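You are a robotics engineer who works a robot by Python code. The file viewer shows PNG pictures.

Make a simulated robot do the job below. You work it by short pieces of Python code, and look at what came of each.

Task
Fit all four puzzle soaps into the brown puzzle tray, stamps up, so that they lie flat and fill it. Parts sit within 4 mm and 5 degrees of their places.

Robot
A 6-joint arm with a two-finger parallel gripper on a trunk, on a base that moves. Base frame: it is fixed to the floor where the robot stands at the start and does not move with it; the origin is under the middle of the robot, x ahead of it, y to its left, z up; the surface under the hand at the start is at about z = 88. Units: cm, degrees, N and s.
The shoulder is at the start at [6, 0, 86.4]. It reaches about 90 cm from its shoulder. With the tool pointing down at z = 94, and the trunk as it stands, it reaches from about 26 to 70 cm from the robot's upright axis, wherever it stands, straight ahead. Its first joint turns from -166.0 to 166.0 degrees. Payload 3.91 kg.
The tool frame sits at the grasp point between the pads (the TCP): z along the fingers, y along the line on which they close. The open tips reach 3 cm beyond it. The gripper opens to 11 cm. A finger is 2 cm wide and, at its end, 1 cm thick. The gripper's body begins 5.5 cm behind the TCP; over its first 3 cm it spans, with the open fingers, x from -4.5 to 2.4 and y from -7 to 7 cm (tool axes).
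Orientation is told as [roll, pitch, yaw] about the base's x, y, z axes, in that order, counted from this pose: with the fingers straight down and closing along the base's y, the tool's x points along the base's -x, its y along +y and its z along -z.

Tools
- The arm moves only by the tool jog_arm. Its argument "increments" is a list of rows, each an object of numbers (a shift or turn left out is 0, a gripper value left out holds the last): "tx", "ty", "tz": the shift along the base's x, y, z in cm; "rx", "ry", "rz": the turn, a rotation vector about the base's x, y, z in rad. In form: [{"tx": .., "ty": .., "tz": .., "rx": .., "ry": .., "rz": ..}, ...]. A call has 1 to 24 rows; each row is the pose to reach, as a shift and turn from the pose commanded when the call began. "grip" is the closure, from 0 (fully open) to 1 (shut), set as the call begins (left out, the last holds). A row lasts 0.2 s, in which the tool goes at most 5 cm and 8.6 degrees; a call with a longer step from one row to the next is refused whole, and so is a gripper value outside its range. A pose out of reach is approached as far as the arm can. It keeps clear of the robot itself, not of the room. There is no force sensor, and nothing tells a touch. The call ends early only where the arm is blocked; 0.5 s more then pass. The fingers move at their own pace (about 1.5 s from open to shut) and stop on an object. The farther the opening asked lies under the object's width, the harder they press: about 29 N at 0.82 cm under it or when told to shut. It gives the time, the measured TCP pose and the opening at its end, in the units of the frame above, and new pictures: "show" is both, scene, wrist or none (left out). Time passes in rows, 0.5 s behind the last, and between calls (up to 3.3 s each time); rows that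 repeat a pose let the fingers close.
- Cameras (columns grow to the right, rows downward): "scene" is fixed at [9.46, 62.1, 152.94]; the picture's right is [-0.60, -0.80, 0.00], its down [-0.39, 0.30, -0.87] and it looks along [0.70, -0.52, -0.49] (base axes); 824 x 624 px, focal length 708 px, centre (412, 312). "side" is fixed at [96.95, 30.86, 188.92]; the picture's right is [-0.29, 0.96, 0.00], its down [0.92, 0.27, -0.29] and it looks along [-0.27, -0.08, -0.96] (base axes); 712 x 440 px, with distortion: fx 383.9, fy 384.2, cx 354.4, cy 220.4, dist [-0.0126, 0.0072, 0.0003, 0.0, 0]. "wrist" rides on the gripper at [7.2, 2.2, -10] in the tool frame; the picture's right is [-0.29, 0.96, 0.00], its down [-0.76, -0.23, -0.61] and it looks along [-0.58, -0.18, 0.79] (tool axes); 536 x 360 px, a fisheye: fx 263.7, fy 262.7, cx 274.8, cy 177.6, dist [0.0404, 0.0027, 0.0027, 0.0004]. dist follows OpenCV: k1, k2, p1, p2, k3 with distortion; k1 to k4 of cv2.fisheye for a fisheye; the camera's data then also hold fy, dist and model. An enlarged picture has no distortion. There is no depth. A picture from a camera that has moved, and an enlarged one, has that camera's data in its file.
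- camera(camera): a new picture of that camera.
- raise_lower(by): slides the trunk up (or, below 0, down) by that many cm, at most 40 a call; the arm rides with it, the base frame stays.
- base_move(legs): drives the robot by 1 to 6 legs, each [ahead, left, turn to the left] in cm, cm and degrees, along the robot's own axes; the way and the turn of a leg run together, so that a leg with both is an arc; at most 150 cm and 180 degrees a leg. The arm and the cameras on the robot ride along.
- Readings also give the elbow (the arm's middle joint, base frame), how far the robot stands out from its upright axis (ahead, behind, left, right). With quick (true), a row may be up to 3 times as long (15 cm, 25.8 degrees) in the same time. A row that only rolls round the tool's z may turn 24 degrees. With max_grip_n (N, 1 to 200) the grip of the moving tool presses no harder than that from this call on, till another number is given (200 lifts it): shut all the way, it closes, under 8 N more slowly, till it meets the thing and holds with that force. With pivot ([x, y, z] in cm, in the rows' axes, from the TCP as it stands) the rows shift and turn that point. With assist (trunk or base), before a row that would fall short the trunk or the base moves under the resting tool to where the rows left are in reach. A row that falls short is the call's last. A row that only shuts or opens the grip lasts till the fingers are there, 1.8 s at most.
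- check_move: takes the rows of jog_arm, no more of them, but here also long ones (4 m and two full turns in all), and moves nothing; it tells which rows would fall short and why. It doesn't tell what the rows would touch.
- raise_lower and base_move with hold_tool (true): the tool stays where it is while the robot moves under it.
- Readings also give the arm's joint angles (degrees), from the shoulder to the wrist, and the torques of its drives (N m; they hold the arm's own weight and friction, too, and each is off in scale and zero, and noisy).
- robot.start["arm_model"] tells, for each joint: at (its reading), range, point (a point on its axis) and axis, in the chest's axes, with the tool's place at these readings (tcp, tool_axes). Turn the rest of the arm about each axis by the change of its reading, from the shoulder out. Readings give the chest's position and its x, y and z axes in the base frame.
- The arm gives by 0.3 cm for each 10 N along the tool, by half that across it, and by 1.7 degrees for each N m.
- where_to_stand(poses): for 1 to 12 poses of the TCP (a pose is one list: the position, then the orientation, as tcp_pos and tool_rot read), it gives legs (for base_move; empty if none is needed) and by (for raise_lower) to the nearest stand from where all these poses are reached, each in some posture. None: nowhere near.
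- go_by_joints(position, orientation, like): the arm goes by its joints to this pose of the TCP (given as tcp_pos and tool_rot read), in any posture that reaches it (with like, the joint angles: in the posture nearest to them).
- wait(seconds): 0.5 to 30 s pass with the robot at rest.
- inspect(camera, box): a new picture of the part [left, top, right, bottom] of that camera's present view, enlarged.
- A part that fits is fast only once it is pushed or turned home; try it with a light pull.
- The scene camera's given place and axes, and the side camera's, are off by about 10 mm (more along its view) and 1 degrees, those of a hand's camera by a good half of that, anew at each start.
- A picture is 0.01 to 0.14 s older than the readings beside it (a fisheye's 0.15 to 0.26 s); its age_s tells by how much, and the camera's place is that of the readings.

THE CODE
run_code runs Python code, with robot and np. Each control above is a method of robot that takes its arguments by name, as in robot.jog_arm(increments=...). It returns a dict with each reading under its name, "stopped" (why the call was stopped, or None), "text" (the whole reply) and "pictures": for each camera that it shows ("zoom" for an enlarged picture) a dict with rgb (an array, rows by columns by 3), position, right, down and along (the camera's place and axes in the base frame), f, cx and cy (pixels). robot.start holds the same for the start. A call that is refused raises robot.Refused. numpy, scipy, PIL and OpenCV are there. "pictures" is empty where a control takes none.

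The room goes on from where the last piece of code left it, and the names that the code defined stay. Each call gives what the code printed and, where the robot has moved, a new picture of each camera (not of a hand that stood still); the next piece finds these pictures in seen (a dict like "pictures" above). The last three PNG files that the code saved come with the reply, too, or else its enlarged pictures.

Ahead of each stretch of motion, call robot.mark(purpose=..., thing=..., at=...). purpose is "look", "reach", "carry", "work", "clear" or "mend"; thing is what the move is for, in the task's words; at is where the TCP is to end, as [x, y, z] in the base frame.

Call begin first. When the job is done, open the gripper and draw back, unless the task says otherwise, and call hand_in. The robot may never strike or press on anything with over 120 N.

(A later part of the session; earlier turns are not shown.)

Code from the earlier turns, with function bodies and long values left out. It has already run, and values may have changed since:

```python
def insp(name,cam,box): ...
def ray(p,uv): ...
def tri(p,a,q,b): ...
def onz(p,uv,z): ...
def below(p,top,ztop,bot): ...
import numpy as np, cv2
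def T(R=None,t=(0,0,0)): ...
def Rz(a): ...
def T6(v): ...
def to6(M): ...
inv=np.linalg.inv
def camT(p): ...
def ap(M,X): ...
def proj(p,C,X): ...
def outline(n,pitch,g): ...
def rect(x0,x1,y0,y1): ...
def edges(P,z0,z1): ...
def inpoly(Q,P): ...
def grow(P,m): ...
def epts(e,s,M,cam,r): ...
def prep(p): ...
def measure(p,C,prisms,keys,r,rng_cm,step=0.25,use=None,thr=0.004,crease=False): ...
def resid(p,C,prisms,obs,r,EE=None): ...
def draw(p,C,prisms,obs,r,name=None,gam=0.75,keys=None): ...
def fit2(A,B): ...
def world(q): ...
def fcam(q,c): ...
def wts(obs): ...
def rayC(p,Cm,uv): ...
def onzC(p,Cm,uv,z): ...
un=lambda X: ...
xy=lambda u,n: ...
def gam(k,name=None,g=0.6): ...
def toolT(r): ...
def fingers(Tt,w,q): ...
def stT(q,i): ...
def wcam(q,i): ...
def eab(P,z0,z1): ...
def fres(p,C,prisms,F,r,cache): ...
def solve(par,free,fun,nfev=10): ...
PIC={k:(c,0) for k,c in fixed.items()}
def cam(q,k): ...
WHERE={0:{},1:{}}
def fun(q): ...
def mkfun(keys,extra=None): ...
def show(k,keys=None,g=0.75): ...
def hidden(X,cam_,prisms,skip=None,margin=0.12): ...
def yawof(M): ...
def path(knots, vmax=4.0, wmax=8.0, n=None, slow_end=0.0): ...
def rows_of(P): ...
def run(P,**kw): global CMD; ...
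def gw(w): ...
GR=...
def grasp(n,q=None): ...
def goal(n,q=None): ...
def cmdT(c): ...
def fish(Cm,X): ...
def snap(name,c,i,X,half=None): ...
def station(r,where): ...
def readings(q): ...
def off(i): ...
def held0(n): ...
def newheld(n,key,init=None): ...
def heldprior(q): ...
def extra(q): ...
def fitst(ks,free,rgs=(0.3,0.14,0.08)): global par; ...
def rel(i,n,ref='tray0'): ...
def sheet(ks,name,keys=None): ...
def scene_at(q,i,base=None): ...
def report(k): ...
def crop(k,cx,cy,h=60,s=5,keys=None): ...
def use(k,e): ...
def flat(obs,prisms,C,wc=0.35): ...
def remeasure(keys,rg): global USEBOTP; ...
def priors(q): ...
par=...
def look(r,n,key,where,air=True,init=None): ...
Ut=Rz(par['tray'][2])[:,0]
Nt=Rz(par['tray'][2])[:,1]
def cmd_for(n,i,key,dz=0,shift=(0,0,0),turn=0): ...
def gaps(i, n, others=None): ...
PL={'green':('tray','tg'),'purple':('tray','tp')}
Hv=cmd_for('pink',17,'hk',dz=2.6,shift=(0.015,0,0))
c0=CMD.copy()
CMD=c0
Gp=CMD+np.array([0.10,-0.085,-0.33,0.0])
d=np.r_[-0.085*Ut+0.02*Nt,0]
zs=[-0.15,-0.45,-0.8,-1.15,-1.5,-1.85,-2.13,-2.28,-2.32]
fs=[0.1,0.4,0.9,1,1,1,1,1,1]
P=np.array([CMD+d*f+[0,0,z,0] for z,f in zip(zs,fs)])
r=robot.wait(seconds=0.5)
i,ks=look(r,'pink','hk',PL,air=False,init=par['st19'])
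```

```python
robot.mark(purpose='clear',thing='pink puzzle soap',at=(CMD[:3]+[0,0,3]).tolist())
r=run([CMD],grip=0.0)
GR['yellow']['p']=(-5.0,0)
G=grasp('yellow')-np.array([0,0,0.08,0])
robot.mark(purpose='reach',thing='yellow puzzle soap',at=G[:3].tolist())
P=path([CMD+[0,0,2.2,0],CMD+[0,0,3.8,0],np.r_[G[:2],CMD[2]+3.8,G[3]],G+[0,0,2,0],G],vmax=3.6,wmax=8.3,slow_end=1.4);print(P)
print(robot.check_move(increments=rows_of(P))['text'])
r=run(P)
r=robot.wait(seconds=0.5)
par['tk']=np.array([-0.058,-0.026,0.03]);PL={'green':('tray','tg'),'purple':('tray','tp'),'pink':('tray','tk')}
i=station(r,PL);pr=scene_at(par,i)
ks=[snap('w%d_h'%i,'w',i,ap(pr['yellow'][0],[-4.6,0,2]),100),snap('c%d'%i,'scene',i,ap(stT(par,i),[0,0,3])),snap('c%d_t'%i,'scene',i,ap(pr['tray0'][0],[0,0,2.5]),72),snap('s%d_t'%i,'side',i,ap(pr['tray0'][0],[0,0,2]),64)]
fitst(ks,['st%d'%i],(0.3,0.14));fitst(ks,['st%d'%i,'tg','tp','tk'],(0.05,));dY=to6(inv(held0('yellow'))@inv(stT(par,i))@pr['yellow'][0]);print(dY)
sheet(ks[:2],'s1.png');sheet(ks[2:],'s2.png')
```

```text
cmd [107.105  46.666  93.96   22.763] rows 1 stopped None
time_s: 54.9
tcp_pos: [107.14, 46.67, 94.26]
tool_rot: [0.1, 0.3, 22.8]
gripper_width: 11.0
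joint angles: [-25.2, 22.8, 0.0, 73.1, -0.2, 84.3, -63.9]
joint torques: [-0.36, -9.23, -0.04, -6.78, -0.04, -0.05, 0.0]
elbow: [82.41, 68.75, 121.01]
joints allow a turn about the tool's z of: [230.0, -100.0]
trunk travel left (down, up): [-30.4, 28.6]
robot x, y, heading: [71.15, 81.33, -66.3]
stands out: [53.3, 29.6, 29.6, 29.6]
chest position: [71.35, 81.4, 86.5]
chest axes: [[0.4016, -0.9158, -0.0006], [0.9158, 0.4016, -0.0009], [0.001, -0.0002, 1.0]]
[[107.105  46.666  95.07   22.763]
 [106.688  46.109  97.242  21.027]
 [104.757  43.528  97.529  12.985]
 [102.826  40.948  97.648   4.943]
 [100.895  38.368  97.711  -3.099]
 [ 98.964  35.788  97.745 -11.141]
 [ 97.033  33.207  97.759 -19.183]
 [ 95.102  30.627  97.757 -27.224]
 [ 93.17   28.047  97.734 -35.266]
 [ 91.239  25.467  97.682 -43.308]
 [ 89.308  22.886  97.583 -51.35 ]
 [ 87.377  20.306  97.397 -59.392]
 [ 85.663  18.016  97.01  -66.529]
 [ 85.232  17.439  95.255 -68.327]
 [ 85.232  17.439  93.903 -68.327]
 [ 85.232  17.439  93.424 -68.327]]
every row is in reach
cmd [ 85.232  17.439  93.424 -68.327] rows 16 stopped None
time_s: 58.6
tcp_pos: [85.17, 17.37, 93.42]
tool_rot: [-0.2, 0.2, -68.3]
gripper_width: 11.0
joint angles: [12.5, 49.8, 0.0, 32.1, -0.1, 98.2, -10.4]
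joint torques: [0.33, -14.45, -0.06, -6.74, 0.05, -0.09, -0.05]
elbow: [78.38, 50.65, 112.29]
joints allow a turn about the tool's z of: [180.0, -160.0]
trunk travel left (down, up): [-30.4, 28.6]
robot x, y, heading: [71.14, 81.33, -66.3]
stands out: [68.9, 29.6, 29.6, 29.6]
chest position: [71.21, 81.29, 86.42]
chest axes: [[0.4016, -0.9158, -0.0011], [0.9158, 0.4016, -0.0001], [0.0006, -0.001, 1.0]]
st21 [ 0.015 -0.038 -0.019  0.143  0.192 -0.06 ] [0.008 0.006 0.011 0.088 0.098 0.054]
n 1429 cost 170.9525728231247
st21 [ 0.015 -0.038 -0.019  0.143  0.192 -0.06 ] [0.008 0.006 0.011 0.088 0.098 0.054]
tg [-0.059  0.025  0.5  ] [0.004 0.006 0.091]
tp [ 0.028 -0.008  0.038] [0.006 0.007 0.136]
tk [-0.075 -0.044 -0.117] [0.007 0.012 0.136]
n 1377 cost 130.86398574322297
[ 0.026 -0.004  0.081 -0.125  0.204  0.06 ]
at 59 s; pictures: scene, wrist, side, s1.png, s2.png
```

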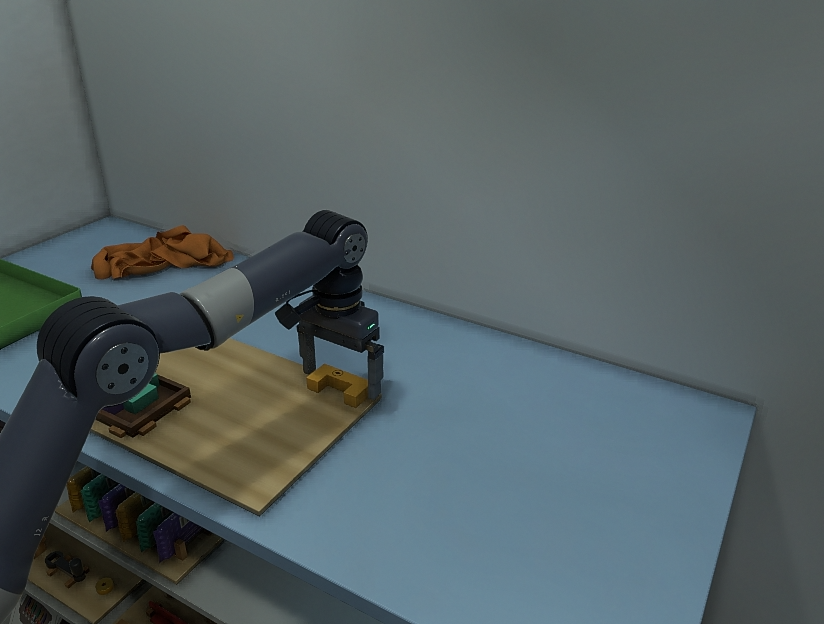

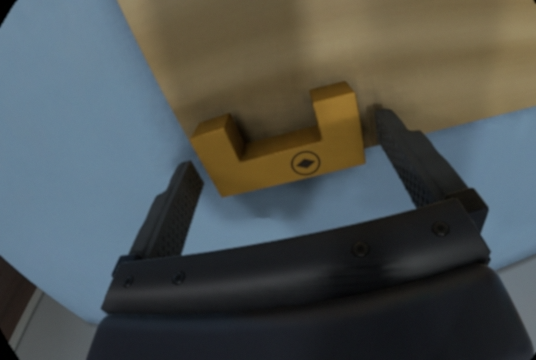

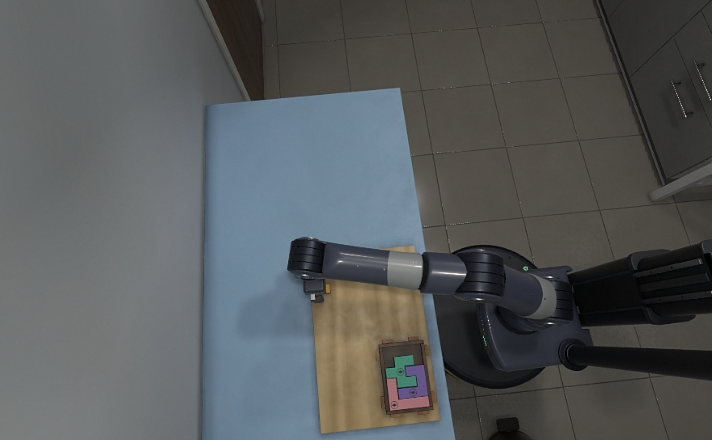

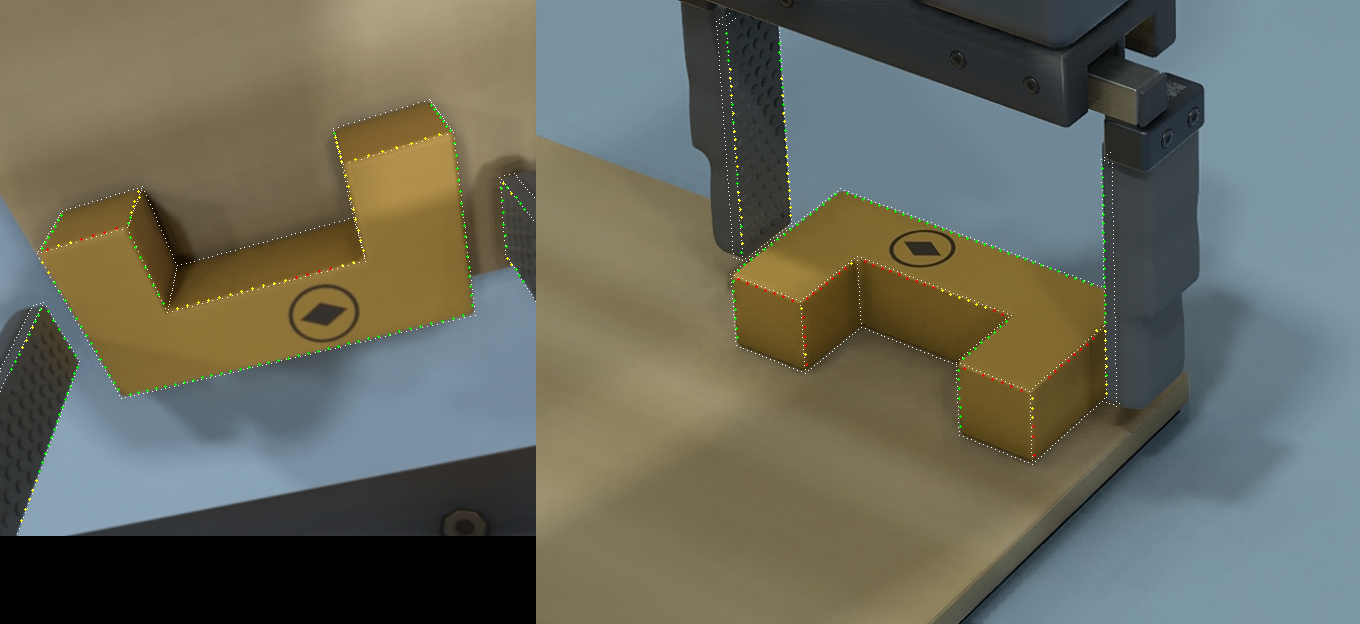

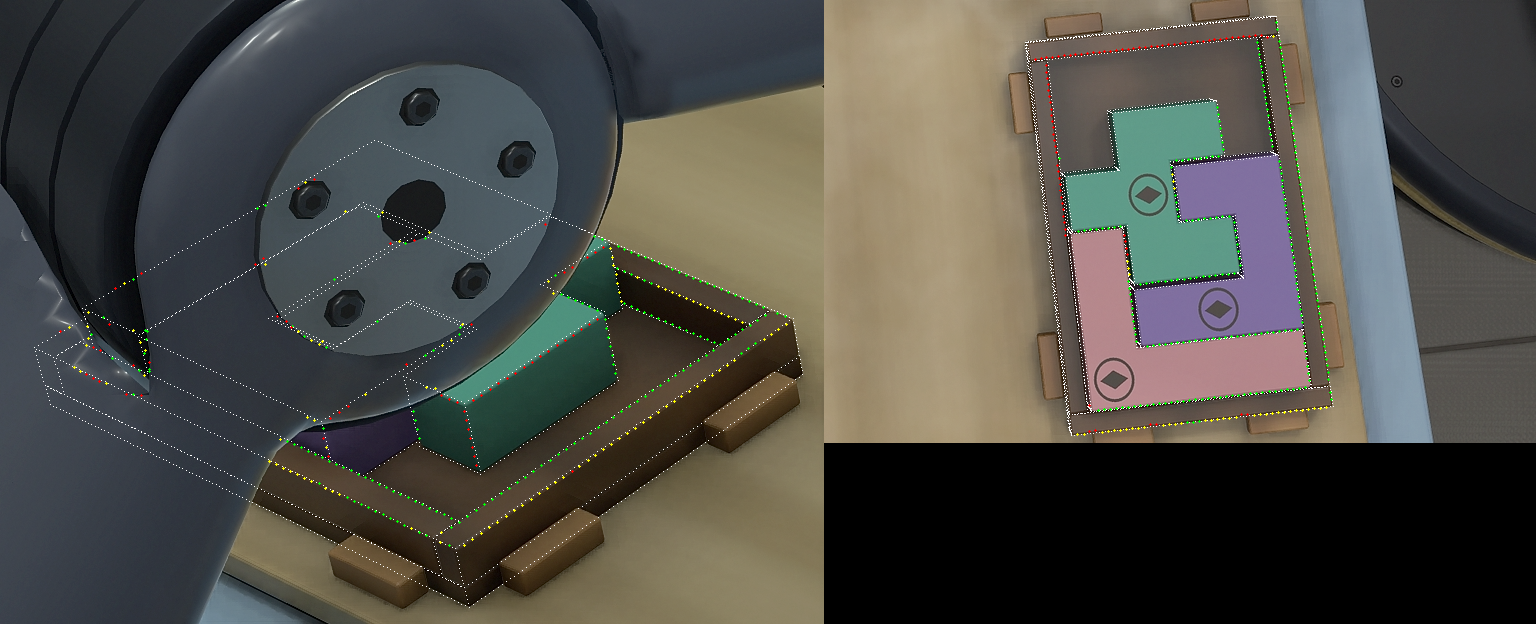

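```python
PIC.pop('c21_t');par['tg']=np.array([-0.06,0.01,0.24]);par['tp']=np.array([0.03,-0.01,0.12]);par['tk']=np.array([-0.06,-0.03,0.0])
r=run([CMD],grip=1.0)
assert 8.9<r['gripper_width']<9.2
newheld('yellow','hy',dY*[1,0,1,0,1,0]);WHERE[21]=dict(PL)
WHERE[21]['yellow']=('held','hy');Hv=cmd_for('yellow',21,'hy',dz=2.7,shift=(-0.03,0,0.1));WHERE[21]=dict(PL)
Hv[:3]+=par['st21'][:3]-[-0.04,0.01,0.12];print(Hv)
robot.mark(purpose='carry',thing='yellow puzzle soap',at=goal('yellow')[:3].tolist())
c0=CMD.copy();CMD=c0+[0,0,0.55,0]
P=path([CMD+[0,0,2.0,0],CMD+[0,0,3.9,0],np.r_[Hv[:2],CMD[2]+3.9,Hv[3]],Hv],vmax=2.8,wmax=8.2,slow_end=1.2);CMD=c0
P=np.vstack([c0+[0,0,0.15,0],c0+[0,0,0.55,0],P]);print(P)
cm=robot.check_move(increments=rows_of(P))['text'];print(cm);assert 'every row' in cm
r=run(P)
r=robot.wait(seconds=0.5)
if r['gripper_width']>8.8:
    i,ks=look(r,'yellow','hy',PL)
    fitst(ks,['st%d'%i,'hy'],(0.25,0.12,0.07));print('rel',rel(i,'yellow'),gaps(i,'yellow'))
    sheet([ks[0],ks[-1]],'s1.png');sheet(ks[1:-1],'s2.png')
```

```text
cmd [ 85.232  17.439  93.424 -68.327] rows 1 stopped None
time_s: 60.3
tcp_pos: [85.18, 17.42, 93.44]
tool_rot: [-0.2, 0.2, -68.3]
gripper_width: 9.05
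joint angles: [12.5, 49.8, 0.0, 32.1, -0.1, 98.2, -10.4]
joint torques: [0.07, -14.04, -0.08, -6.56, 0.19, 0.0, -0.05]
elbow: [78.38, 50.65, 112.29]
joints allow a turn about the tool's z of: [180.0, -160.0]
trunk travel left (down, up): [-30.4, 28.6]
robot x, y, heading: [71.15, 81.33, -66.3]
stands out: [68.9, 29.6, 29.6, 29.6]
chest position: [71.2, 81.3, 86.43]
chest axes: [[0.4017, -0.9158, -0.001], [0.9158, 0.4017, -0.0002], [0.0006, -0.0009, 1.0]]
[  97.108   42.512   96.594 -157.133]
[[  85.232   17.439   93.574  -68.327]
 [  85.232   17.439   93.974  -68.327]
 [  85.232   17.439   94.844  -68.327]
 [  85.234   17.444   96.959  -68.342]
 [  86.282   19.657   97.555  -76.182]
 [  87.354   21.92    97.72   -84.196]
 [  88.426   24.182   97.806  -92.211]
 [  89.498   26.445   97.852 -100.225]
 [  90.569   28.708   97.871 -108.24 ]
 [  91.641   30.971   97.872 -116.254]
 [  92.713   33.233   97.849 -124.268]
 [  93.785   35.496   97.793 -132.283]
 [  94.857   37.759   97.685 -140.297]
 [  95.858   39.872   97.499 -147.784]
 [  96.577   41.391   97.245 -153.163]
 [  97.012   42.308   96.9   -156.412]
 [  97.108   42.512   96.594 -157.133]]
every row is in reach
cmd [  97.108   42.512   96.594 -157.133] rows 17 stopped None
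time_s: 64.0
tcp_pos: [97.04, 42.54, 96.81]
tool_rot: [-0.1, -0.2, -156.9]
gripper_width: 9.05
joint angles: [-11.4, 16.4, 0.0, 76.9, -0.1, 86.9, 102.0]
joint torques: [0.47, -8.05, -0.03, -7.19, 0.17, -0.06, -0.06]
elbow: [78.03, 70.13, 122.0]
joints allow a turn about the tool's z of: [70.0, -270.0]
trunk travel left (down, up): [-30.4, 28.6]
robot x, y, heading: [71.14, 81.33, -66.3]
stands out: [52.0, 29.6, 29.6, 29.6]
chest position: [71.35, 81.43, 86.34]
chest axes: [[0.4016, -0.9158, -0.0006], [0.9158, 0.4016, -0.0006], [0.0008, -0.0003, 1.0]]
st22 [-0.039 -0.033  0.154  0.204  0.279  0.199] [0.007 0.004 0.007 0.045 0.078 0.04 ]
hy [ 0.001 -0.014  0.047 -0.212  0.415  0.065] [0.004 0.005 0.015 0.087 0.165 0.059]
n 1729 cost 156.62618798515092
rel [-0.099 -0.048  3.328  0.083  0.592  0.425] {'tray1': -0.004, 'tray3': 0.071, 'tray4': 0.16, 'green': 0.087, 'purple': 0.263}
at 65 s; pictures: scene, wrist, side, s1.png, s2.png
```

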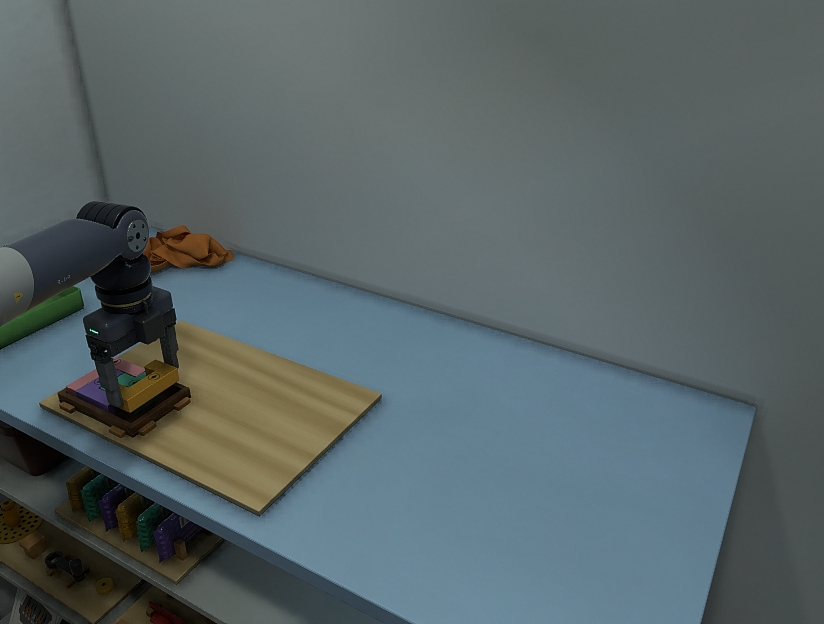

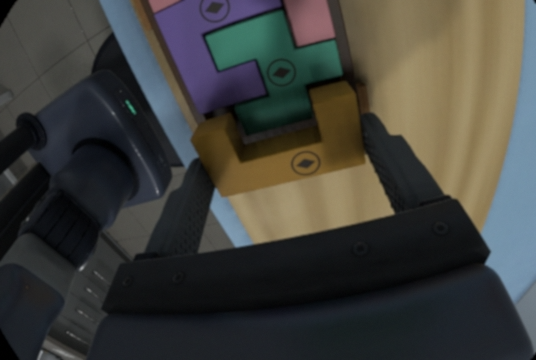

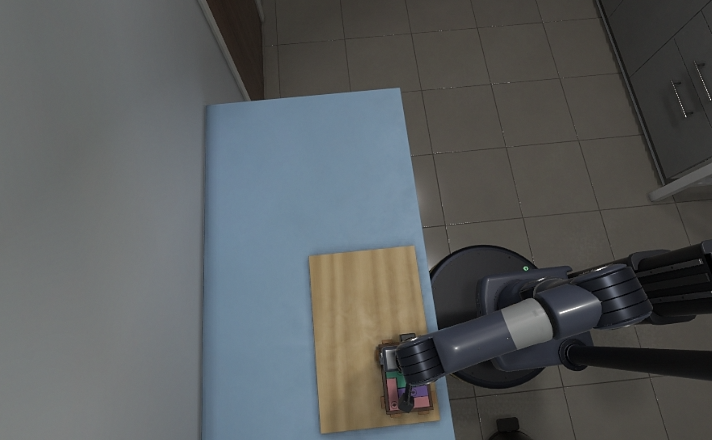

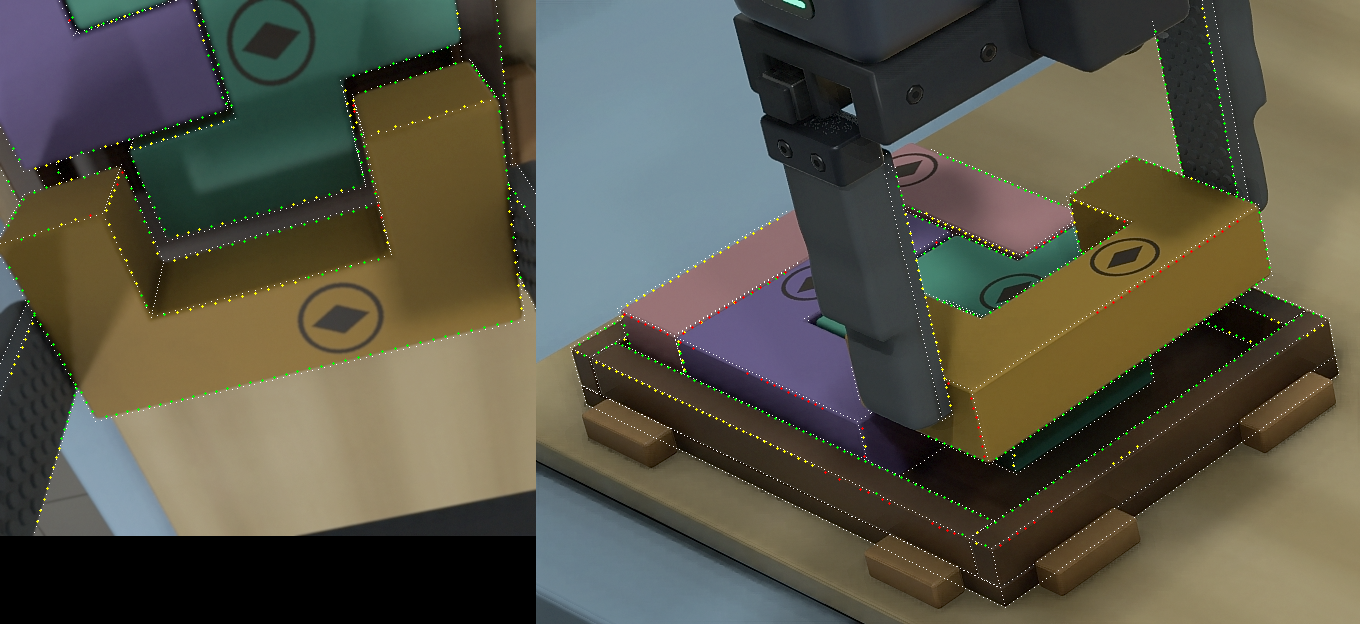

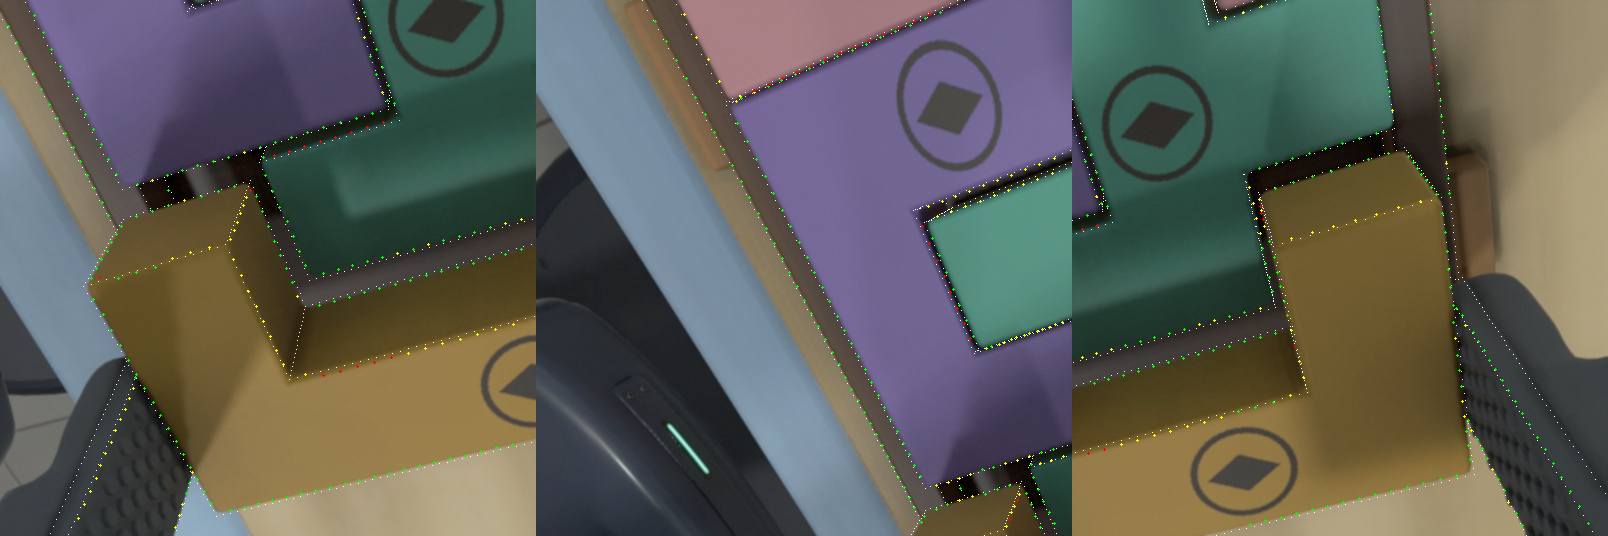

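```python
zs=[-0.15,-0.45,-0.8,-1.12,-1.3];fx=[0.1,0.25,0.65,0.95,1];fy=[0.4,0.9,1,1,1]
P=np.array([CMD+np.r_[0.085*a*Ut+0.04*b*Nt+[0,0,z],-0.22*b] for z,a,b in zip(zs,fx,fy)])
r=run(P)
r=robot.wait(seconds=0.5)
i,ks=look(r,'yellow','hy',PL,air=False,init=par['st22'])
fitst(ks,['st%d'%i],(0.2,0.1,0.06));print('rel',rel(i,'yellow'),gaps(i,'yellow'))
sheet([ks[0],ks[-1]],'s1.png')
```

```text
cmd [  97.171   42.582   95.294 -157.353] rows 5 stopped None
time_s: 65.8
tcp_pos: [97.21, 42.68, 95.39]
tool_rot: [-0.1, -0.2, -157.5]
gripper_width: 9.05
joint angles: [-11.6, 16.7, 0.0, 78.7, -0.2, 84.7, 102.8]
joint torques: [-0.33, -8.09, 0.08, -6.85, 0.03, -0.07, -0.03]
elbow: [78.03, 69.47, 122.29]
joints allow a turn about the tool's z of: [70.0, -270.0]
trunk travel left (down, up): [-30.4, 28.6]
robot x, y, heading: [71.14, 81.33, -66.3]
stands out: [52.0, 29.6, 29.6, 29.6]
chest position: [71.35, 81.43, 86.34]
chest axes: [[0.4016, -0.9158, -0.0005], [0.9158, 0.4016, -0.0006], [0.0008, -0.0003, 1.0]]
st23 [ 0.024  0.034  0.164  0.034  0.174 -0.19 ] [0.006 0.004 0.005 0.046 0.079 0.04 ]
n 1501 cost 178.17558234305235
rel [ 0.072  0.016  2.038 -0.113  0.563 -0.185] {'tray1': 0.186, 'tray3': 0.139, 'tray4': 0.111, 'green': -0.027, 'purple': 0.056}
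at 66 s; pictures: scene, wrist, side, s1.png
```

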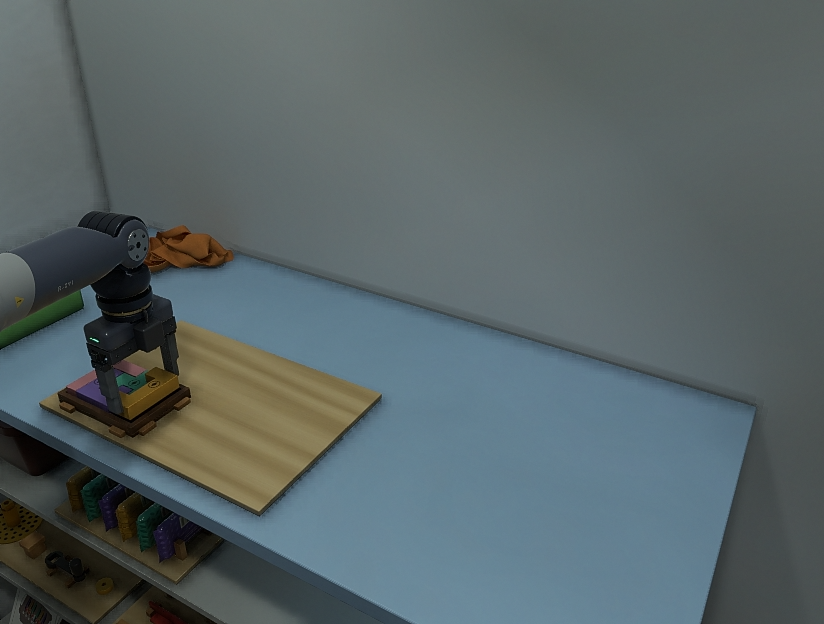

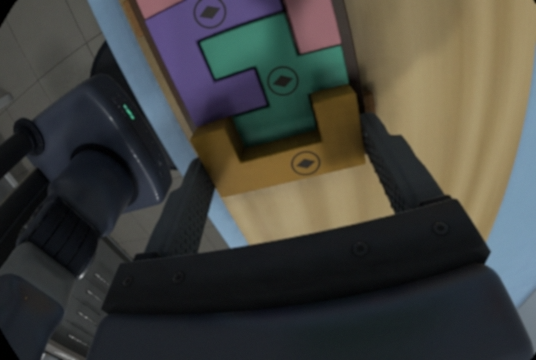

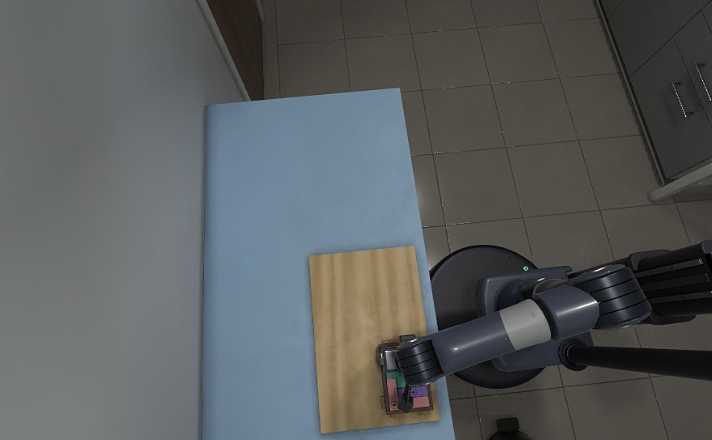

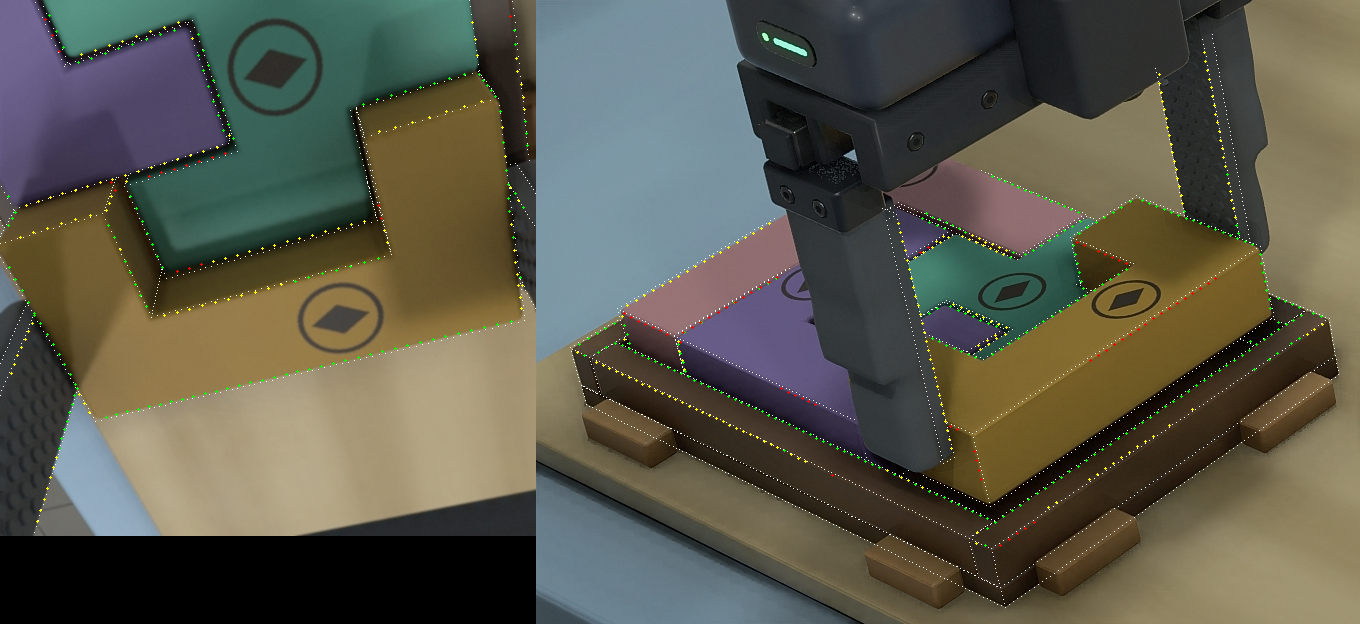

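```python
zs=[-0.15,-0.45,-0.8,-1.12,-1.32,-1.4];fx=[0.2,0.6,1,1,1,1]
P=np.array([CMD+np.r_[-0.03*a*Ut+[0,0,z],0] for z,a in zip(zs,fx)])
robot.mark(purpose='carry',thing='yellow puzzle soap',at=P[-1][:3].tolist())
r=run(P)
r=robot.wait(seconds=0.5)
i,ks=look(r,'yellow','hy',PL,air=False,init=par['st23'])
fitst(ks,['st%d'%i],(0.2,0.1,0.06));print('rel',rel(i,'yellow'),gaps(i,'yellow'))
sheet([ks[0],ks[-1]],'s1.png')
```

```text
cmd [  97.143   42.57    93.894 -157.353] rows 6 stopped None
time_s: 67.8
tcp_pos: [97.14, 42.44, 93.89]
tool_rot: [-0.1, -0.2, -157.4]
gripper_width: 9.05
joint angles: [-11.5, 17.2, 0.0, 80.5, -0.1, 82.4, 102.6]
joint torques: [0.02, -7.75, -0.13, -6.87, 0.16, 0.04, -0.06]
elbow: [77.98, 69.32, 122.35]
joints allow a turn about the tool's z of: [70.0, -270.0]
trunk travel left (down, up): [-30.4, 28.6]
robot x, y, heading: [71.15, 81.33, -66.3]
stands out: [52.0, 29.6, 29.6, 29.6]
chest position: [71.35, 81.43, 86.34]
chest axes: [[0.4016, -0.9158, -0.0005], [0.9158, 0.4016, -0.0006], [0.0007, -0.0002, 1.0]]
st24 [ 0.031 -0.042  0.151  0.042  0.168 -0.084] [0.005 0.003 0.005 0.048 0.076 0.038]
n 1430 cost 156.42478430778377
rel [ 0.021 -0.057  0.625 -0.108  0.554 -0.078] {'tray1': 0.143, 'tray3': 0.072, 'tray4': 0.187, 'green': 0.029, 'purple': 0.116}
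at 68 s; pictures: scene, wrist, side, s1.png
```

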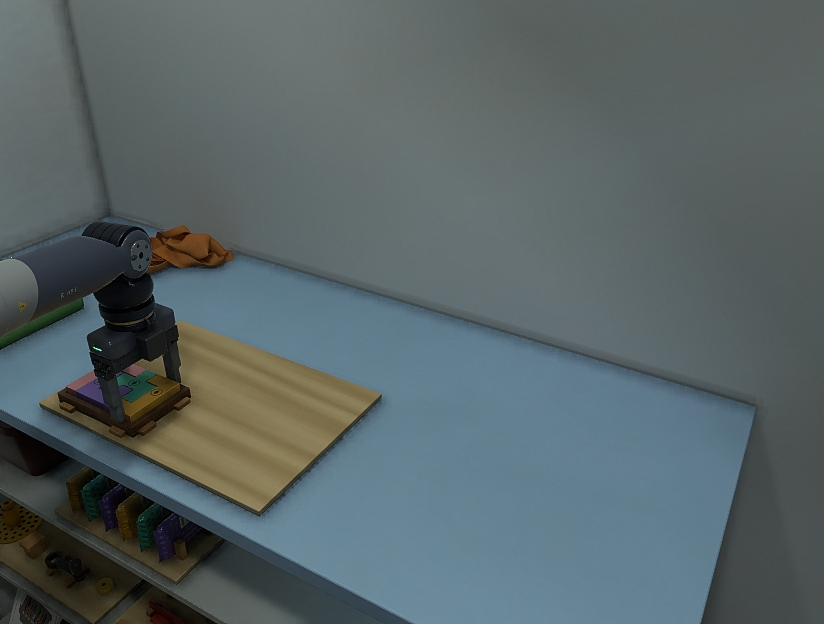

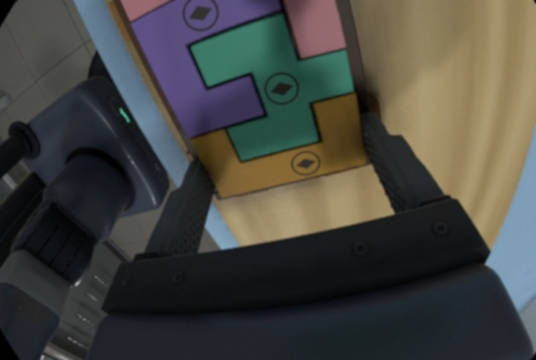

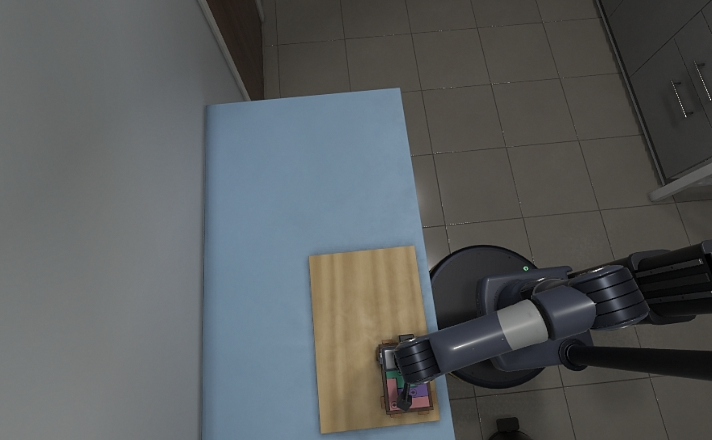

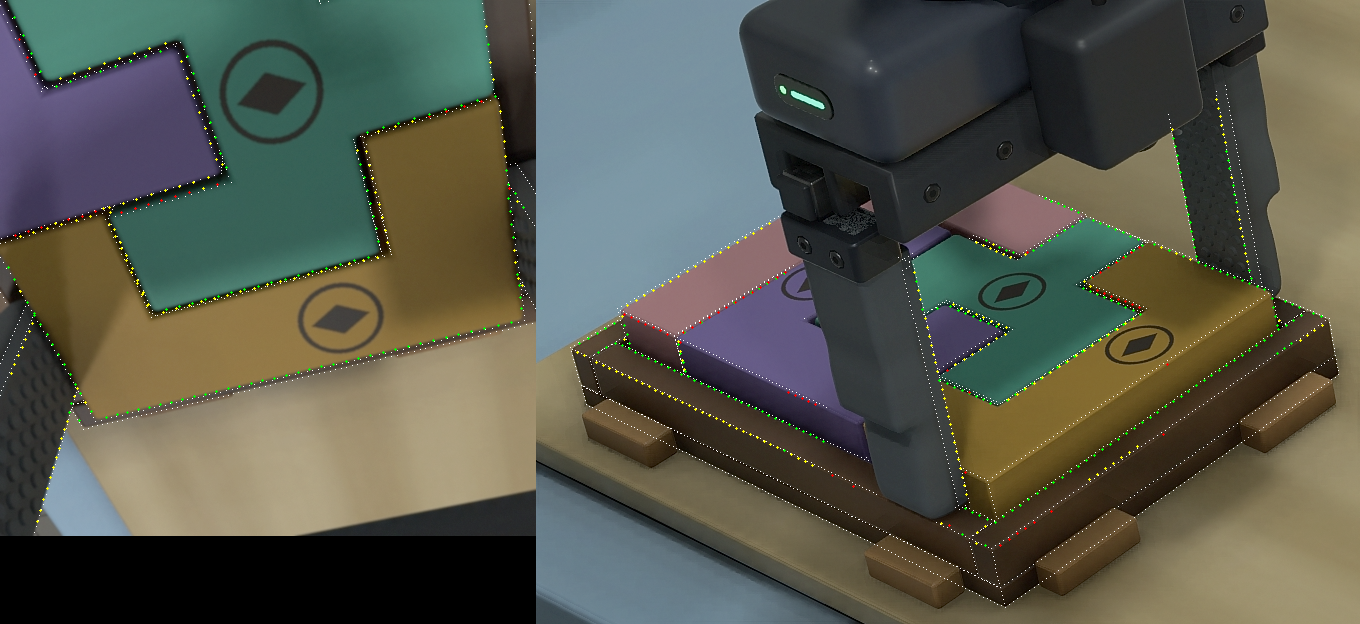

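```python
end=np.array([86.0,41.0,108.0,CMD[3]])
robot.mark(purpose='clear',thing='yellow puzzle soap',at=end[:3].tolist())
r=run([CMD],grip=0.0)
P=path([CMD+[0,0,3,0],CMD+[0,0,8,0],end],vmax=3.6);print(robot.check_move(increments=rows_of(P))['text'])
r=run(P)
par['ty']=np.array([0.02,-0.05,0.0]);PL['yellow']=('tray','ty')
i=station(r,PL);pr=scene_at(par,i)
ks=[snap('cF','scene',i,ap(pr['tray0'][0],[0,0,2.0]),74),snap('sF','side',i,ap(pr['tray0'][0],[0,0,2]),68)]
fitst(ks,['tg','tp','tk','ty'],(0.08,0.05))
sheet(ks,'s1.png');gam('cF',g=0.8);gam('sF',g=0.8)
```

```text
cmd [  97.143   42.57    93.894 -157.353] rows 1 stopped None
time_s: 68.8
tcp_pos: [97.14, 42.48, 93.85]
tool_rot: [-0.1, -0.2, -157.4]
gripper_width: 11.01
joint angles: [-11.5, 17.2, 0.0, 80.7, -0.1, 82.3, 102.7]
joint torques: [-0.07, -7.7, -0.07, -6.62, 0.01, -0.01, -0.03]
elbow: [77.98, 69.32, 122.35]
joints allow a turn about the tool's z of: [70.0, -270.0]
trunk travel left (down, up): [-30.4, 28.6]
robot x, y, heading: [71.15, 81.33, -66.3]
stands out: [53.0, 29.6, 29.6, 29.6]
chest position: [71.35, 81.43, 86.34]
chest axes: [[0.4017, -0.9158, -0.0005], [0.9158, 0.4017, -0.0006], [0.0008, -0.0002, 1.0]]
every row is in reach
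cmd [  86.      41.     108.    -157.353] rows 8 stopped None
time_s: 70.9
tcp_pos: [86.09, 40.92, 108.11]
tool_rot: [0.0, 0.0, -157.4]
gripper_width: 11.01
joint angles: [4.4, 10.7, 0.0, 64.3, 0.1, 105.1, 86.7]
joint torques: [-0.35, -6.41, 0.07, -7.01, -0.07, 0.01, -0.05]
elbow: [75.0, 72.15, 123.0]
joints allow a turn about the tool's z of: [80.0, -250.0]
trunk travel left (down, up): [-30.4, 28.6]
robot x, y, heading: [71.15, 81.33, -66.3]
stands out: [50.0, 29.6, 29.6, 29.6]
chest position: [71.33, 81.44, 86.34]
chest axes: [[0.4017, -0.9158, -0.0004], [0.9158, 0.4017, -0.0004], [0.0005, -0.0002, 1.0]]
tg [ 0.031  0.014 -0.136] [0.005 0.006 0.106]
tp [ 0.028 -0.016  0.062] [0.006 0.005 0.115]
tk [-0.081 -0.048 -0.04 ] [0.006 0.01  0.114]
ty [ 0.065 -0.047 -0.043] [0.004 0.008 0.091]
n 1230 cost 151.73995543113335
at 71 s; pictures: scene, wrist, side, s1.png, cF.png, sF.png
```

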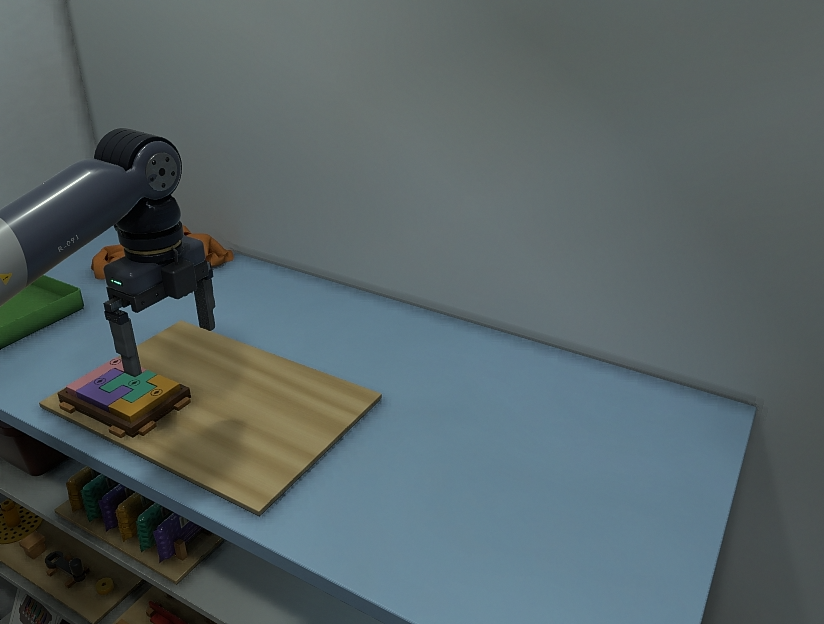

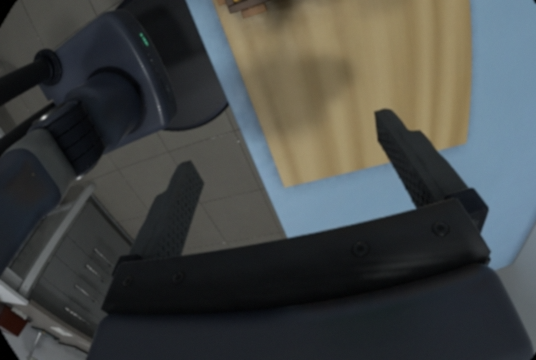

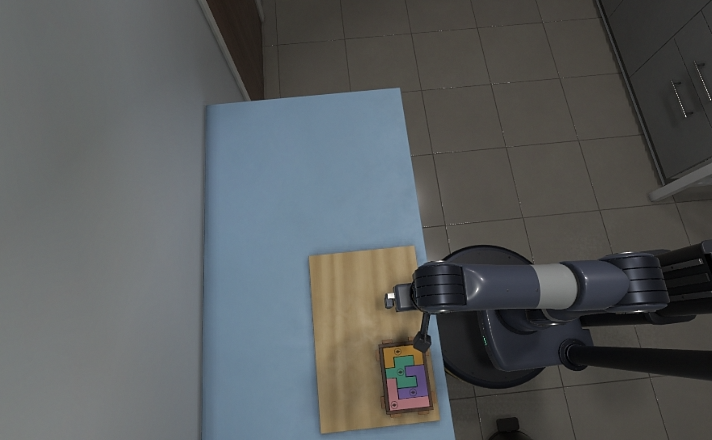

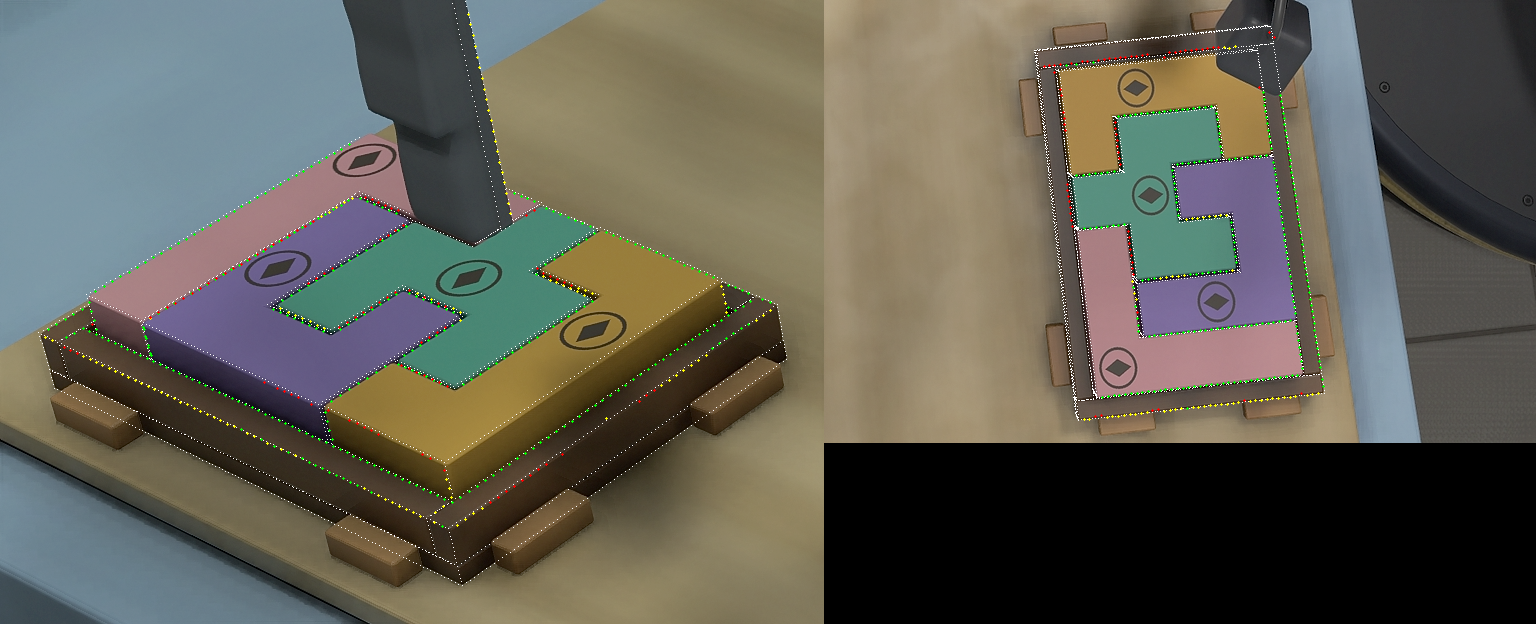

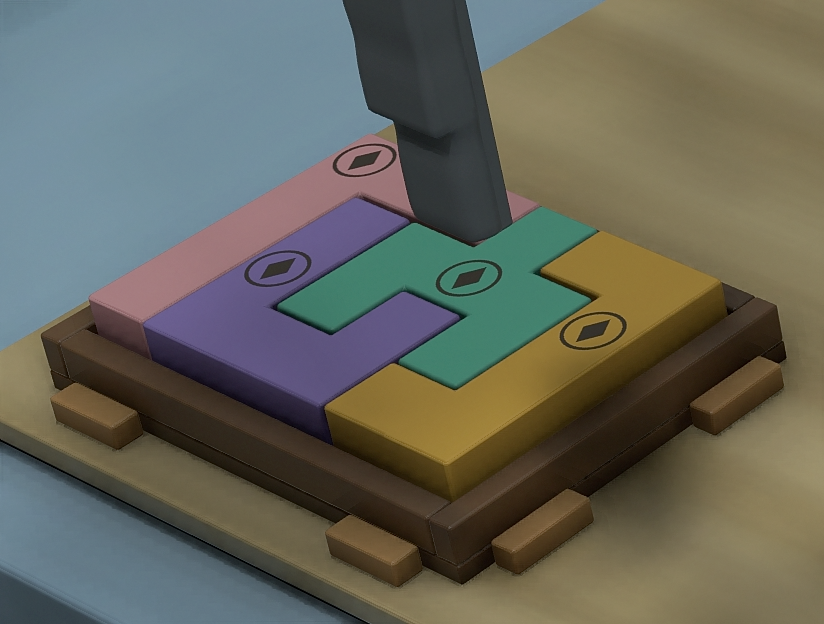

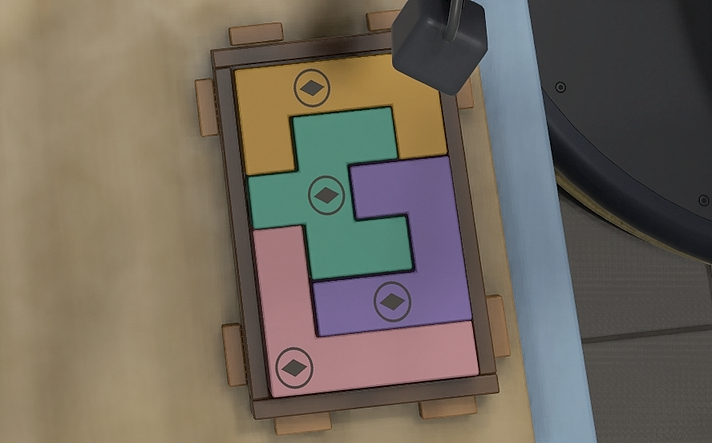

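Request:
hand_in()

```text
Handed in.
```

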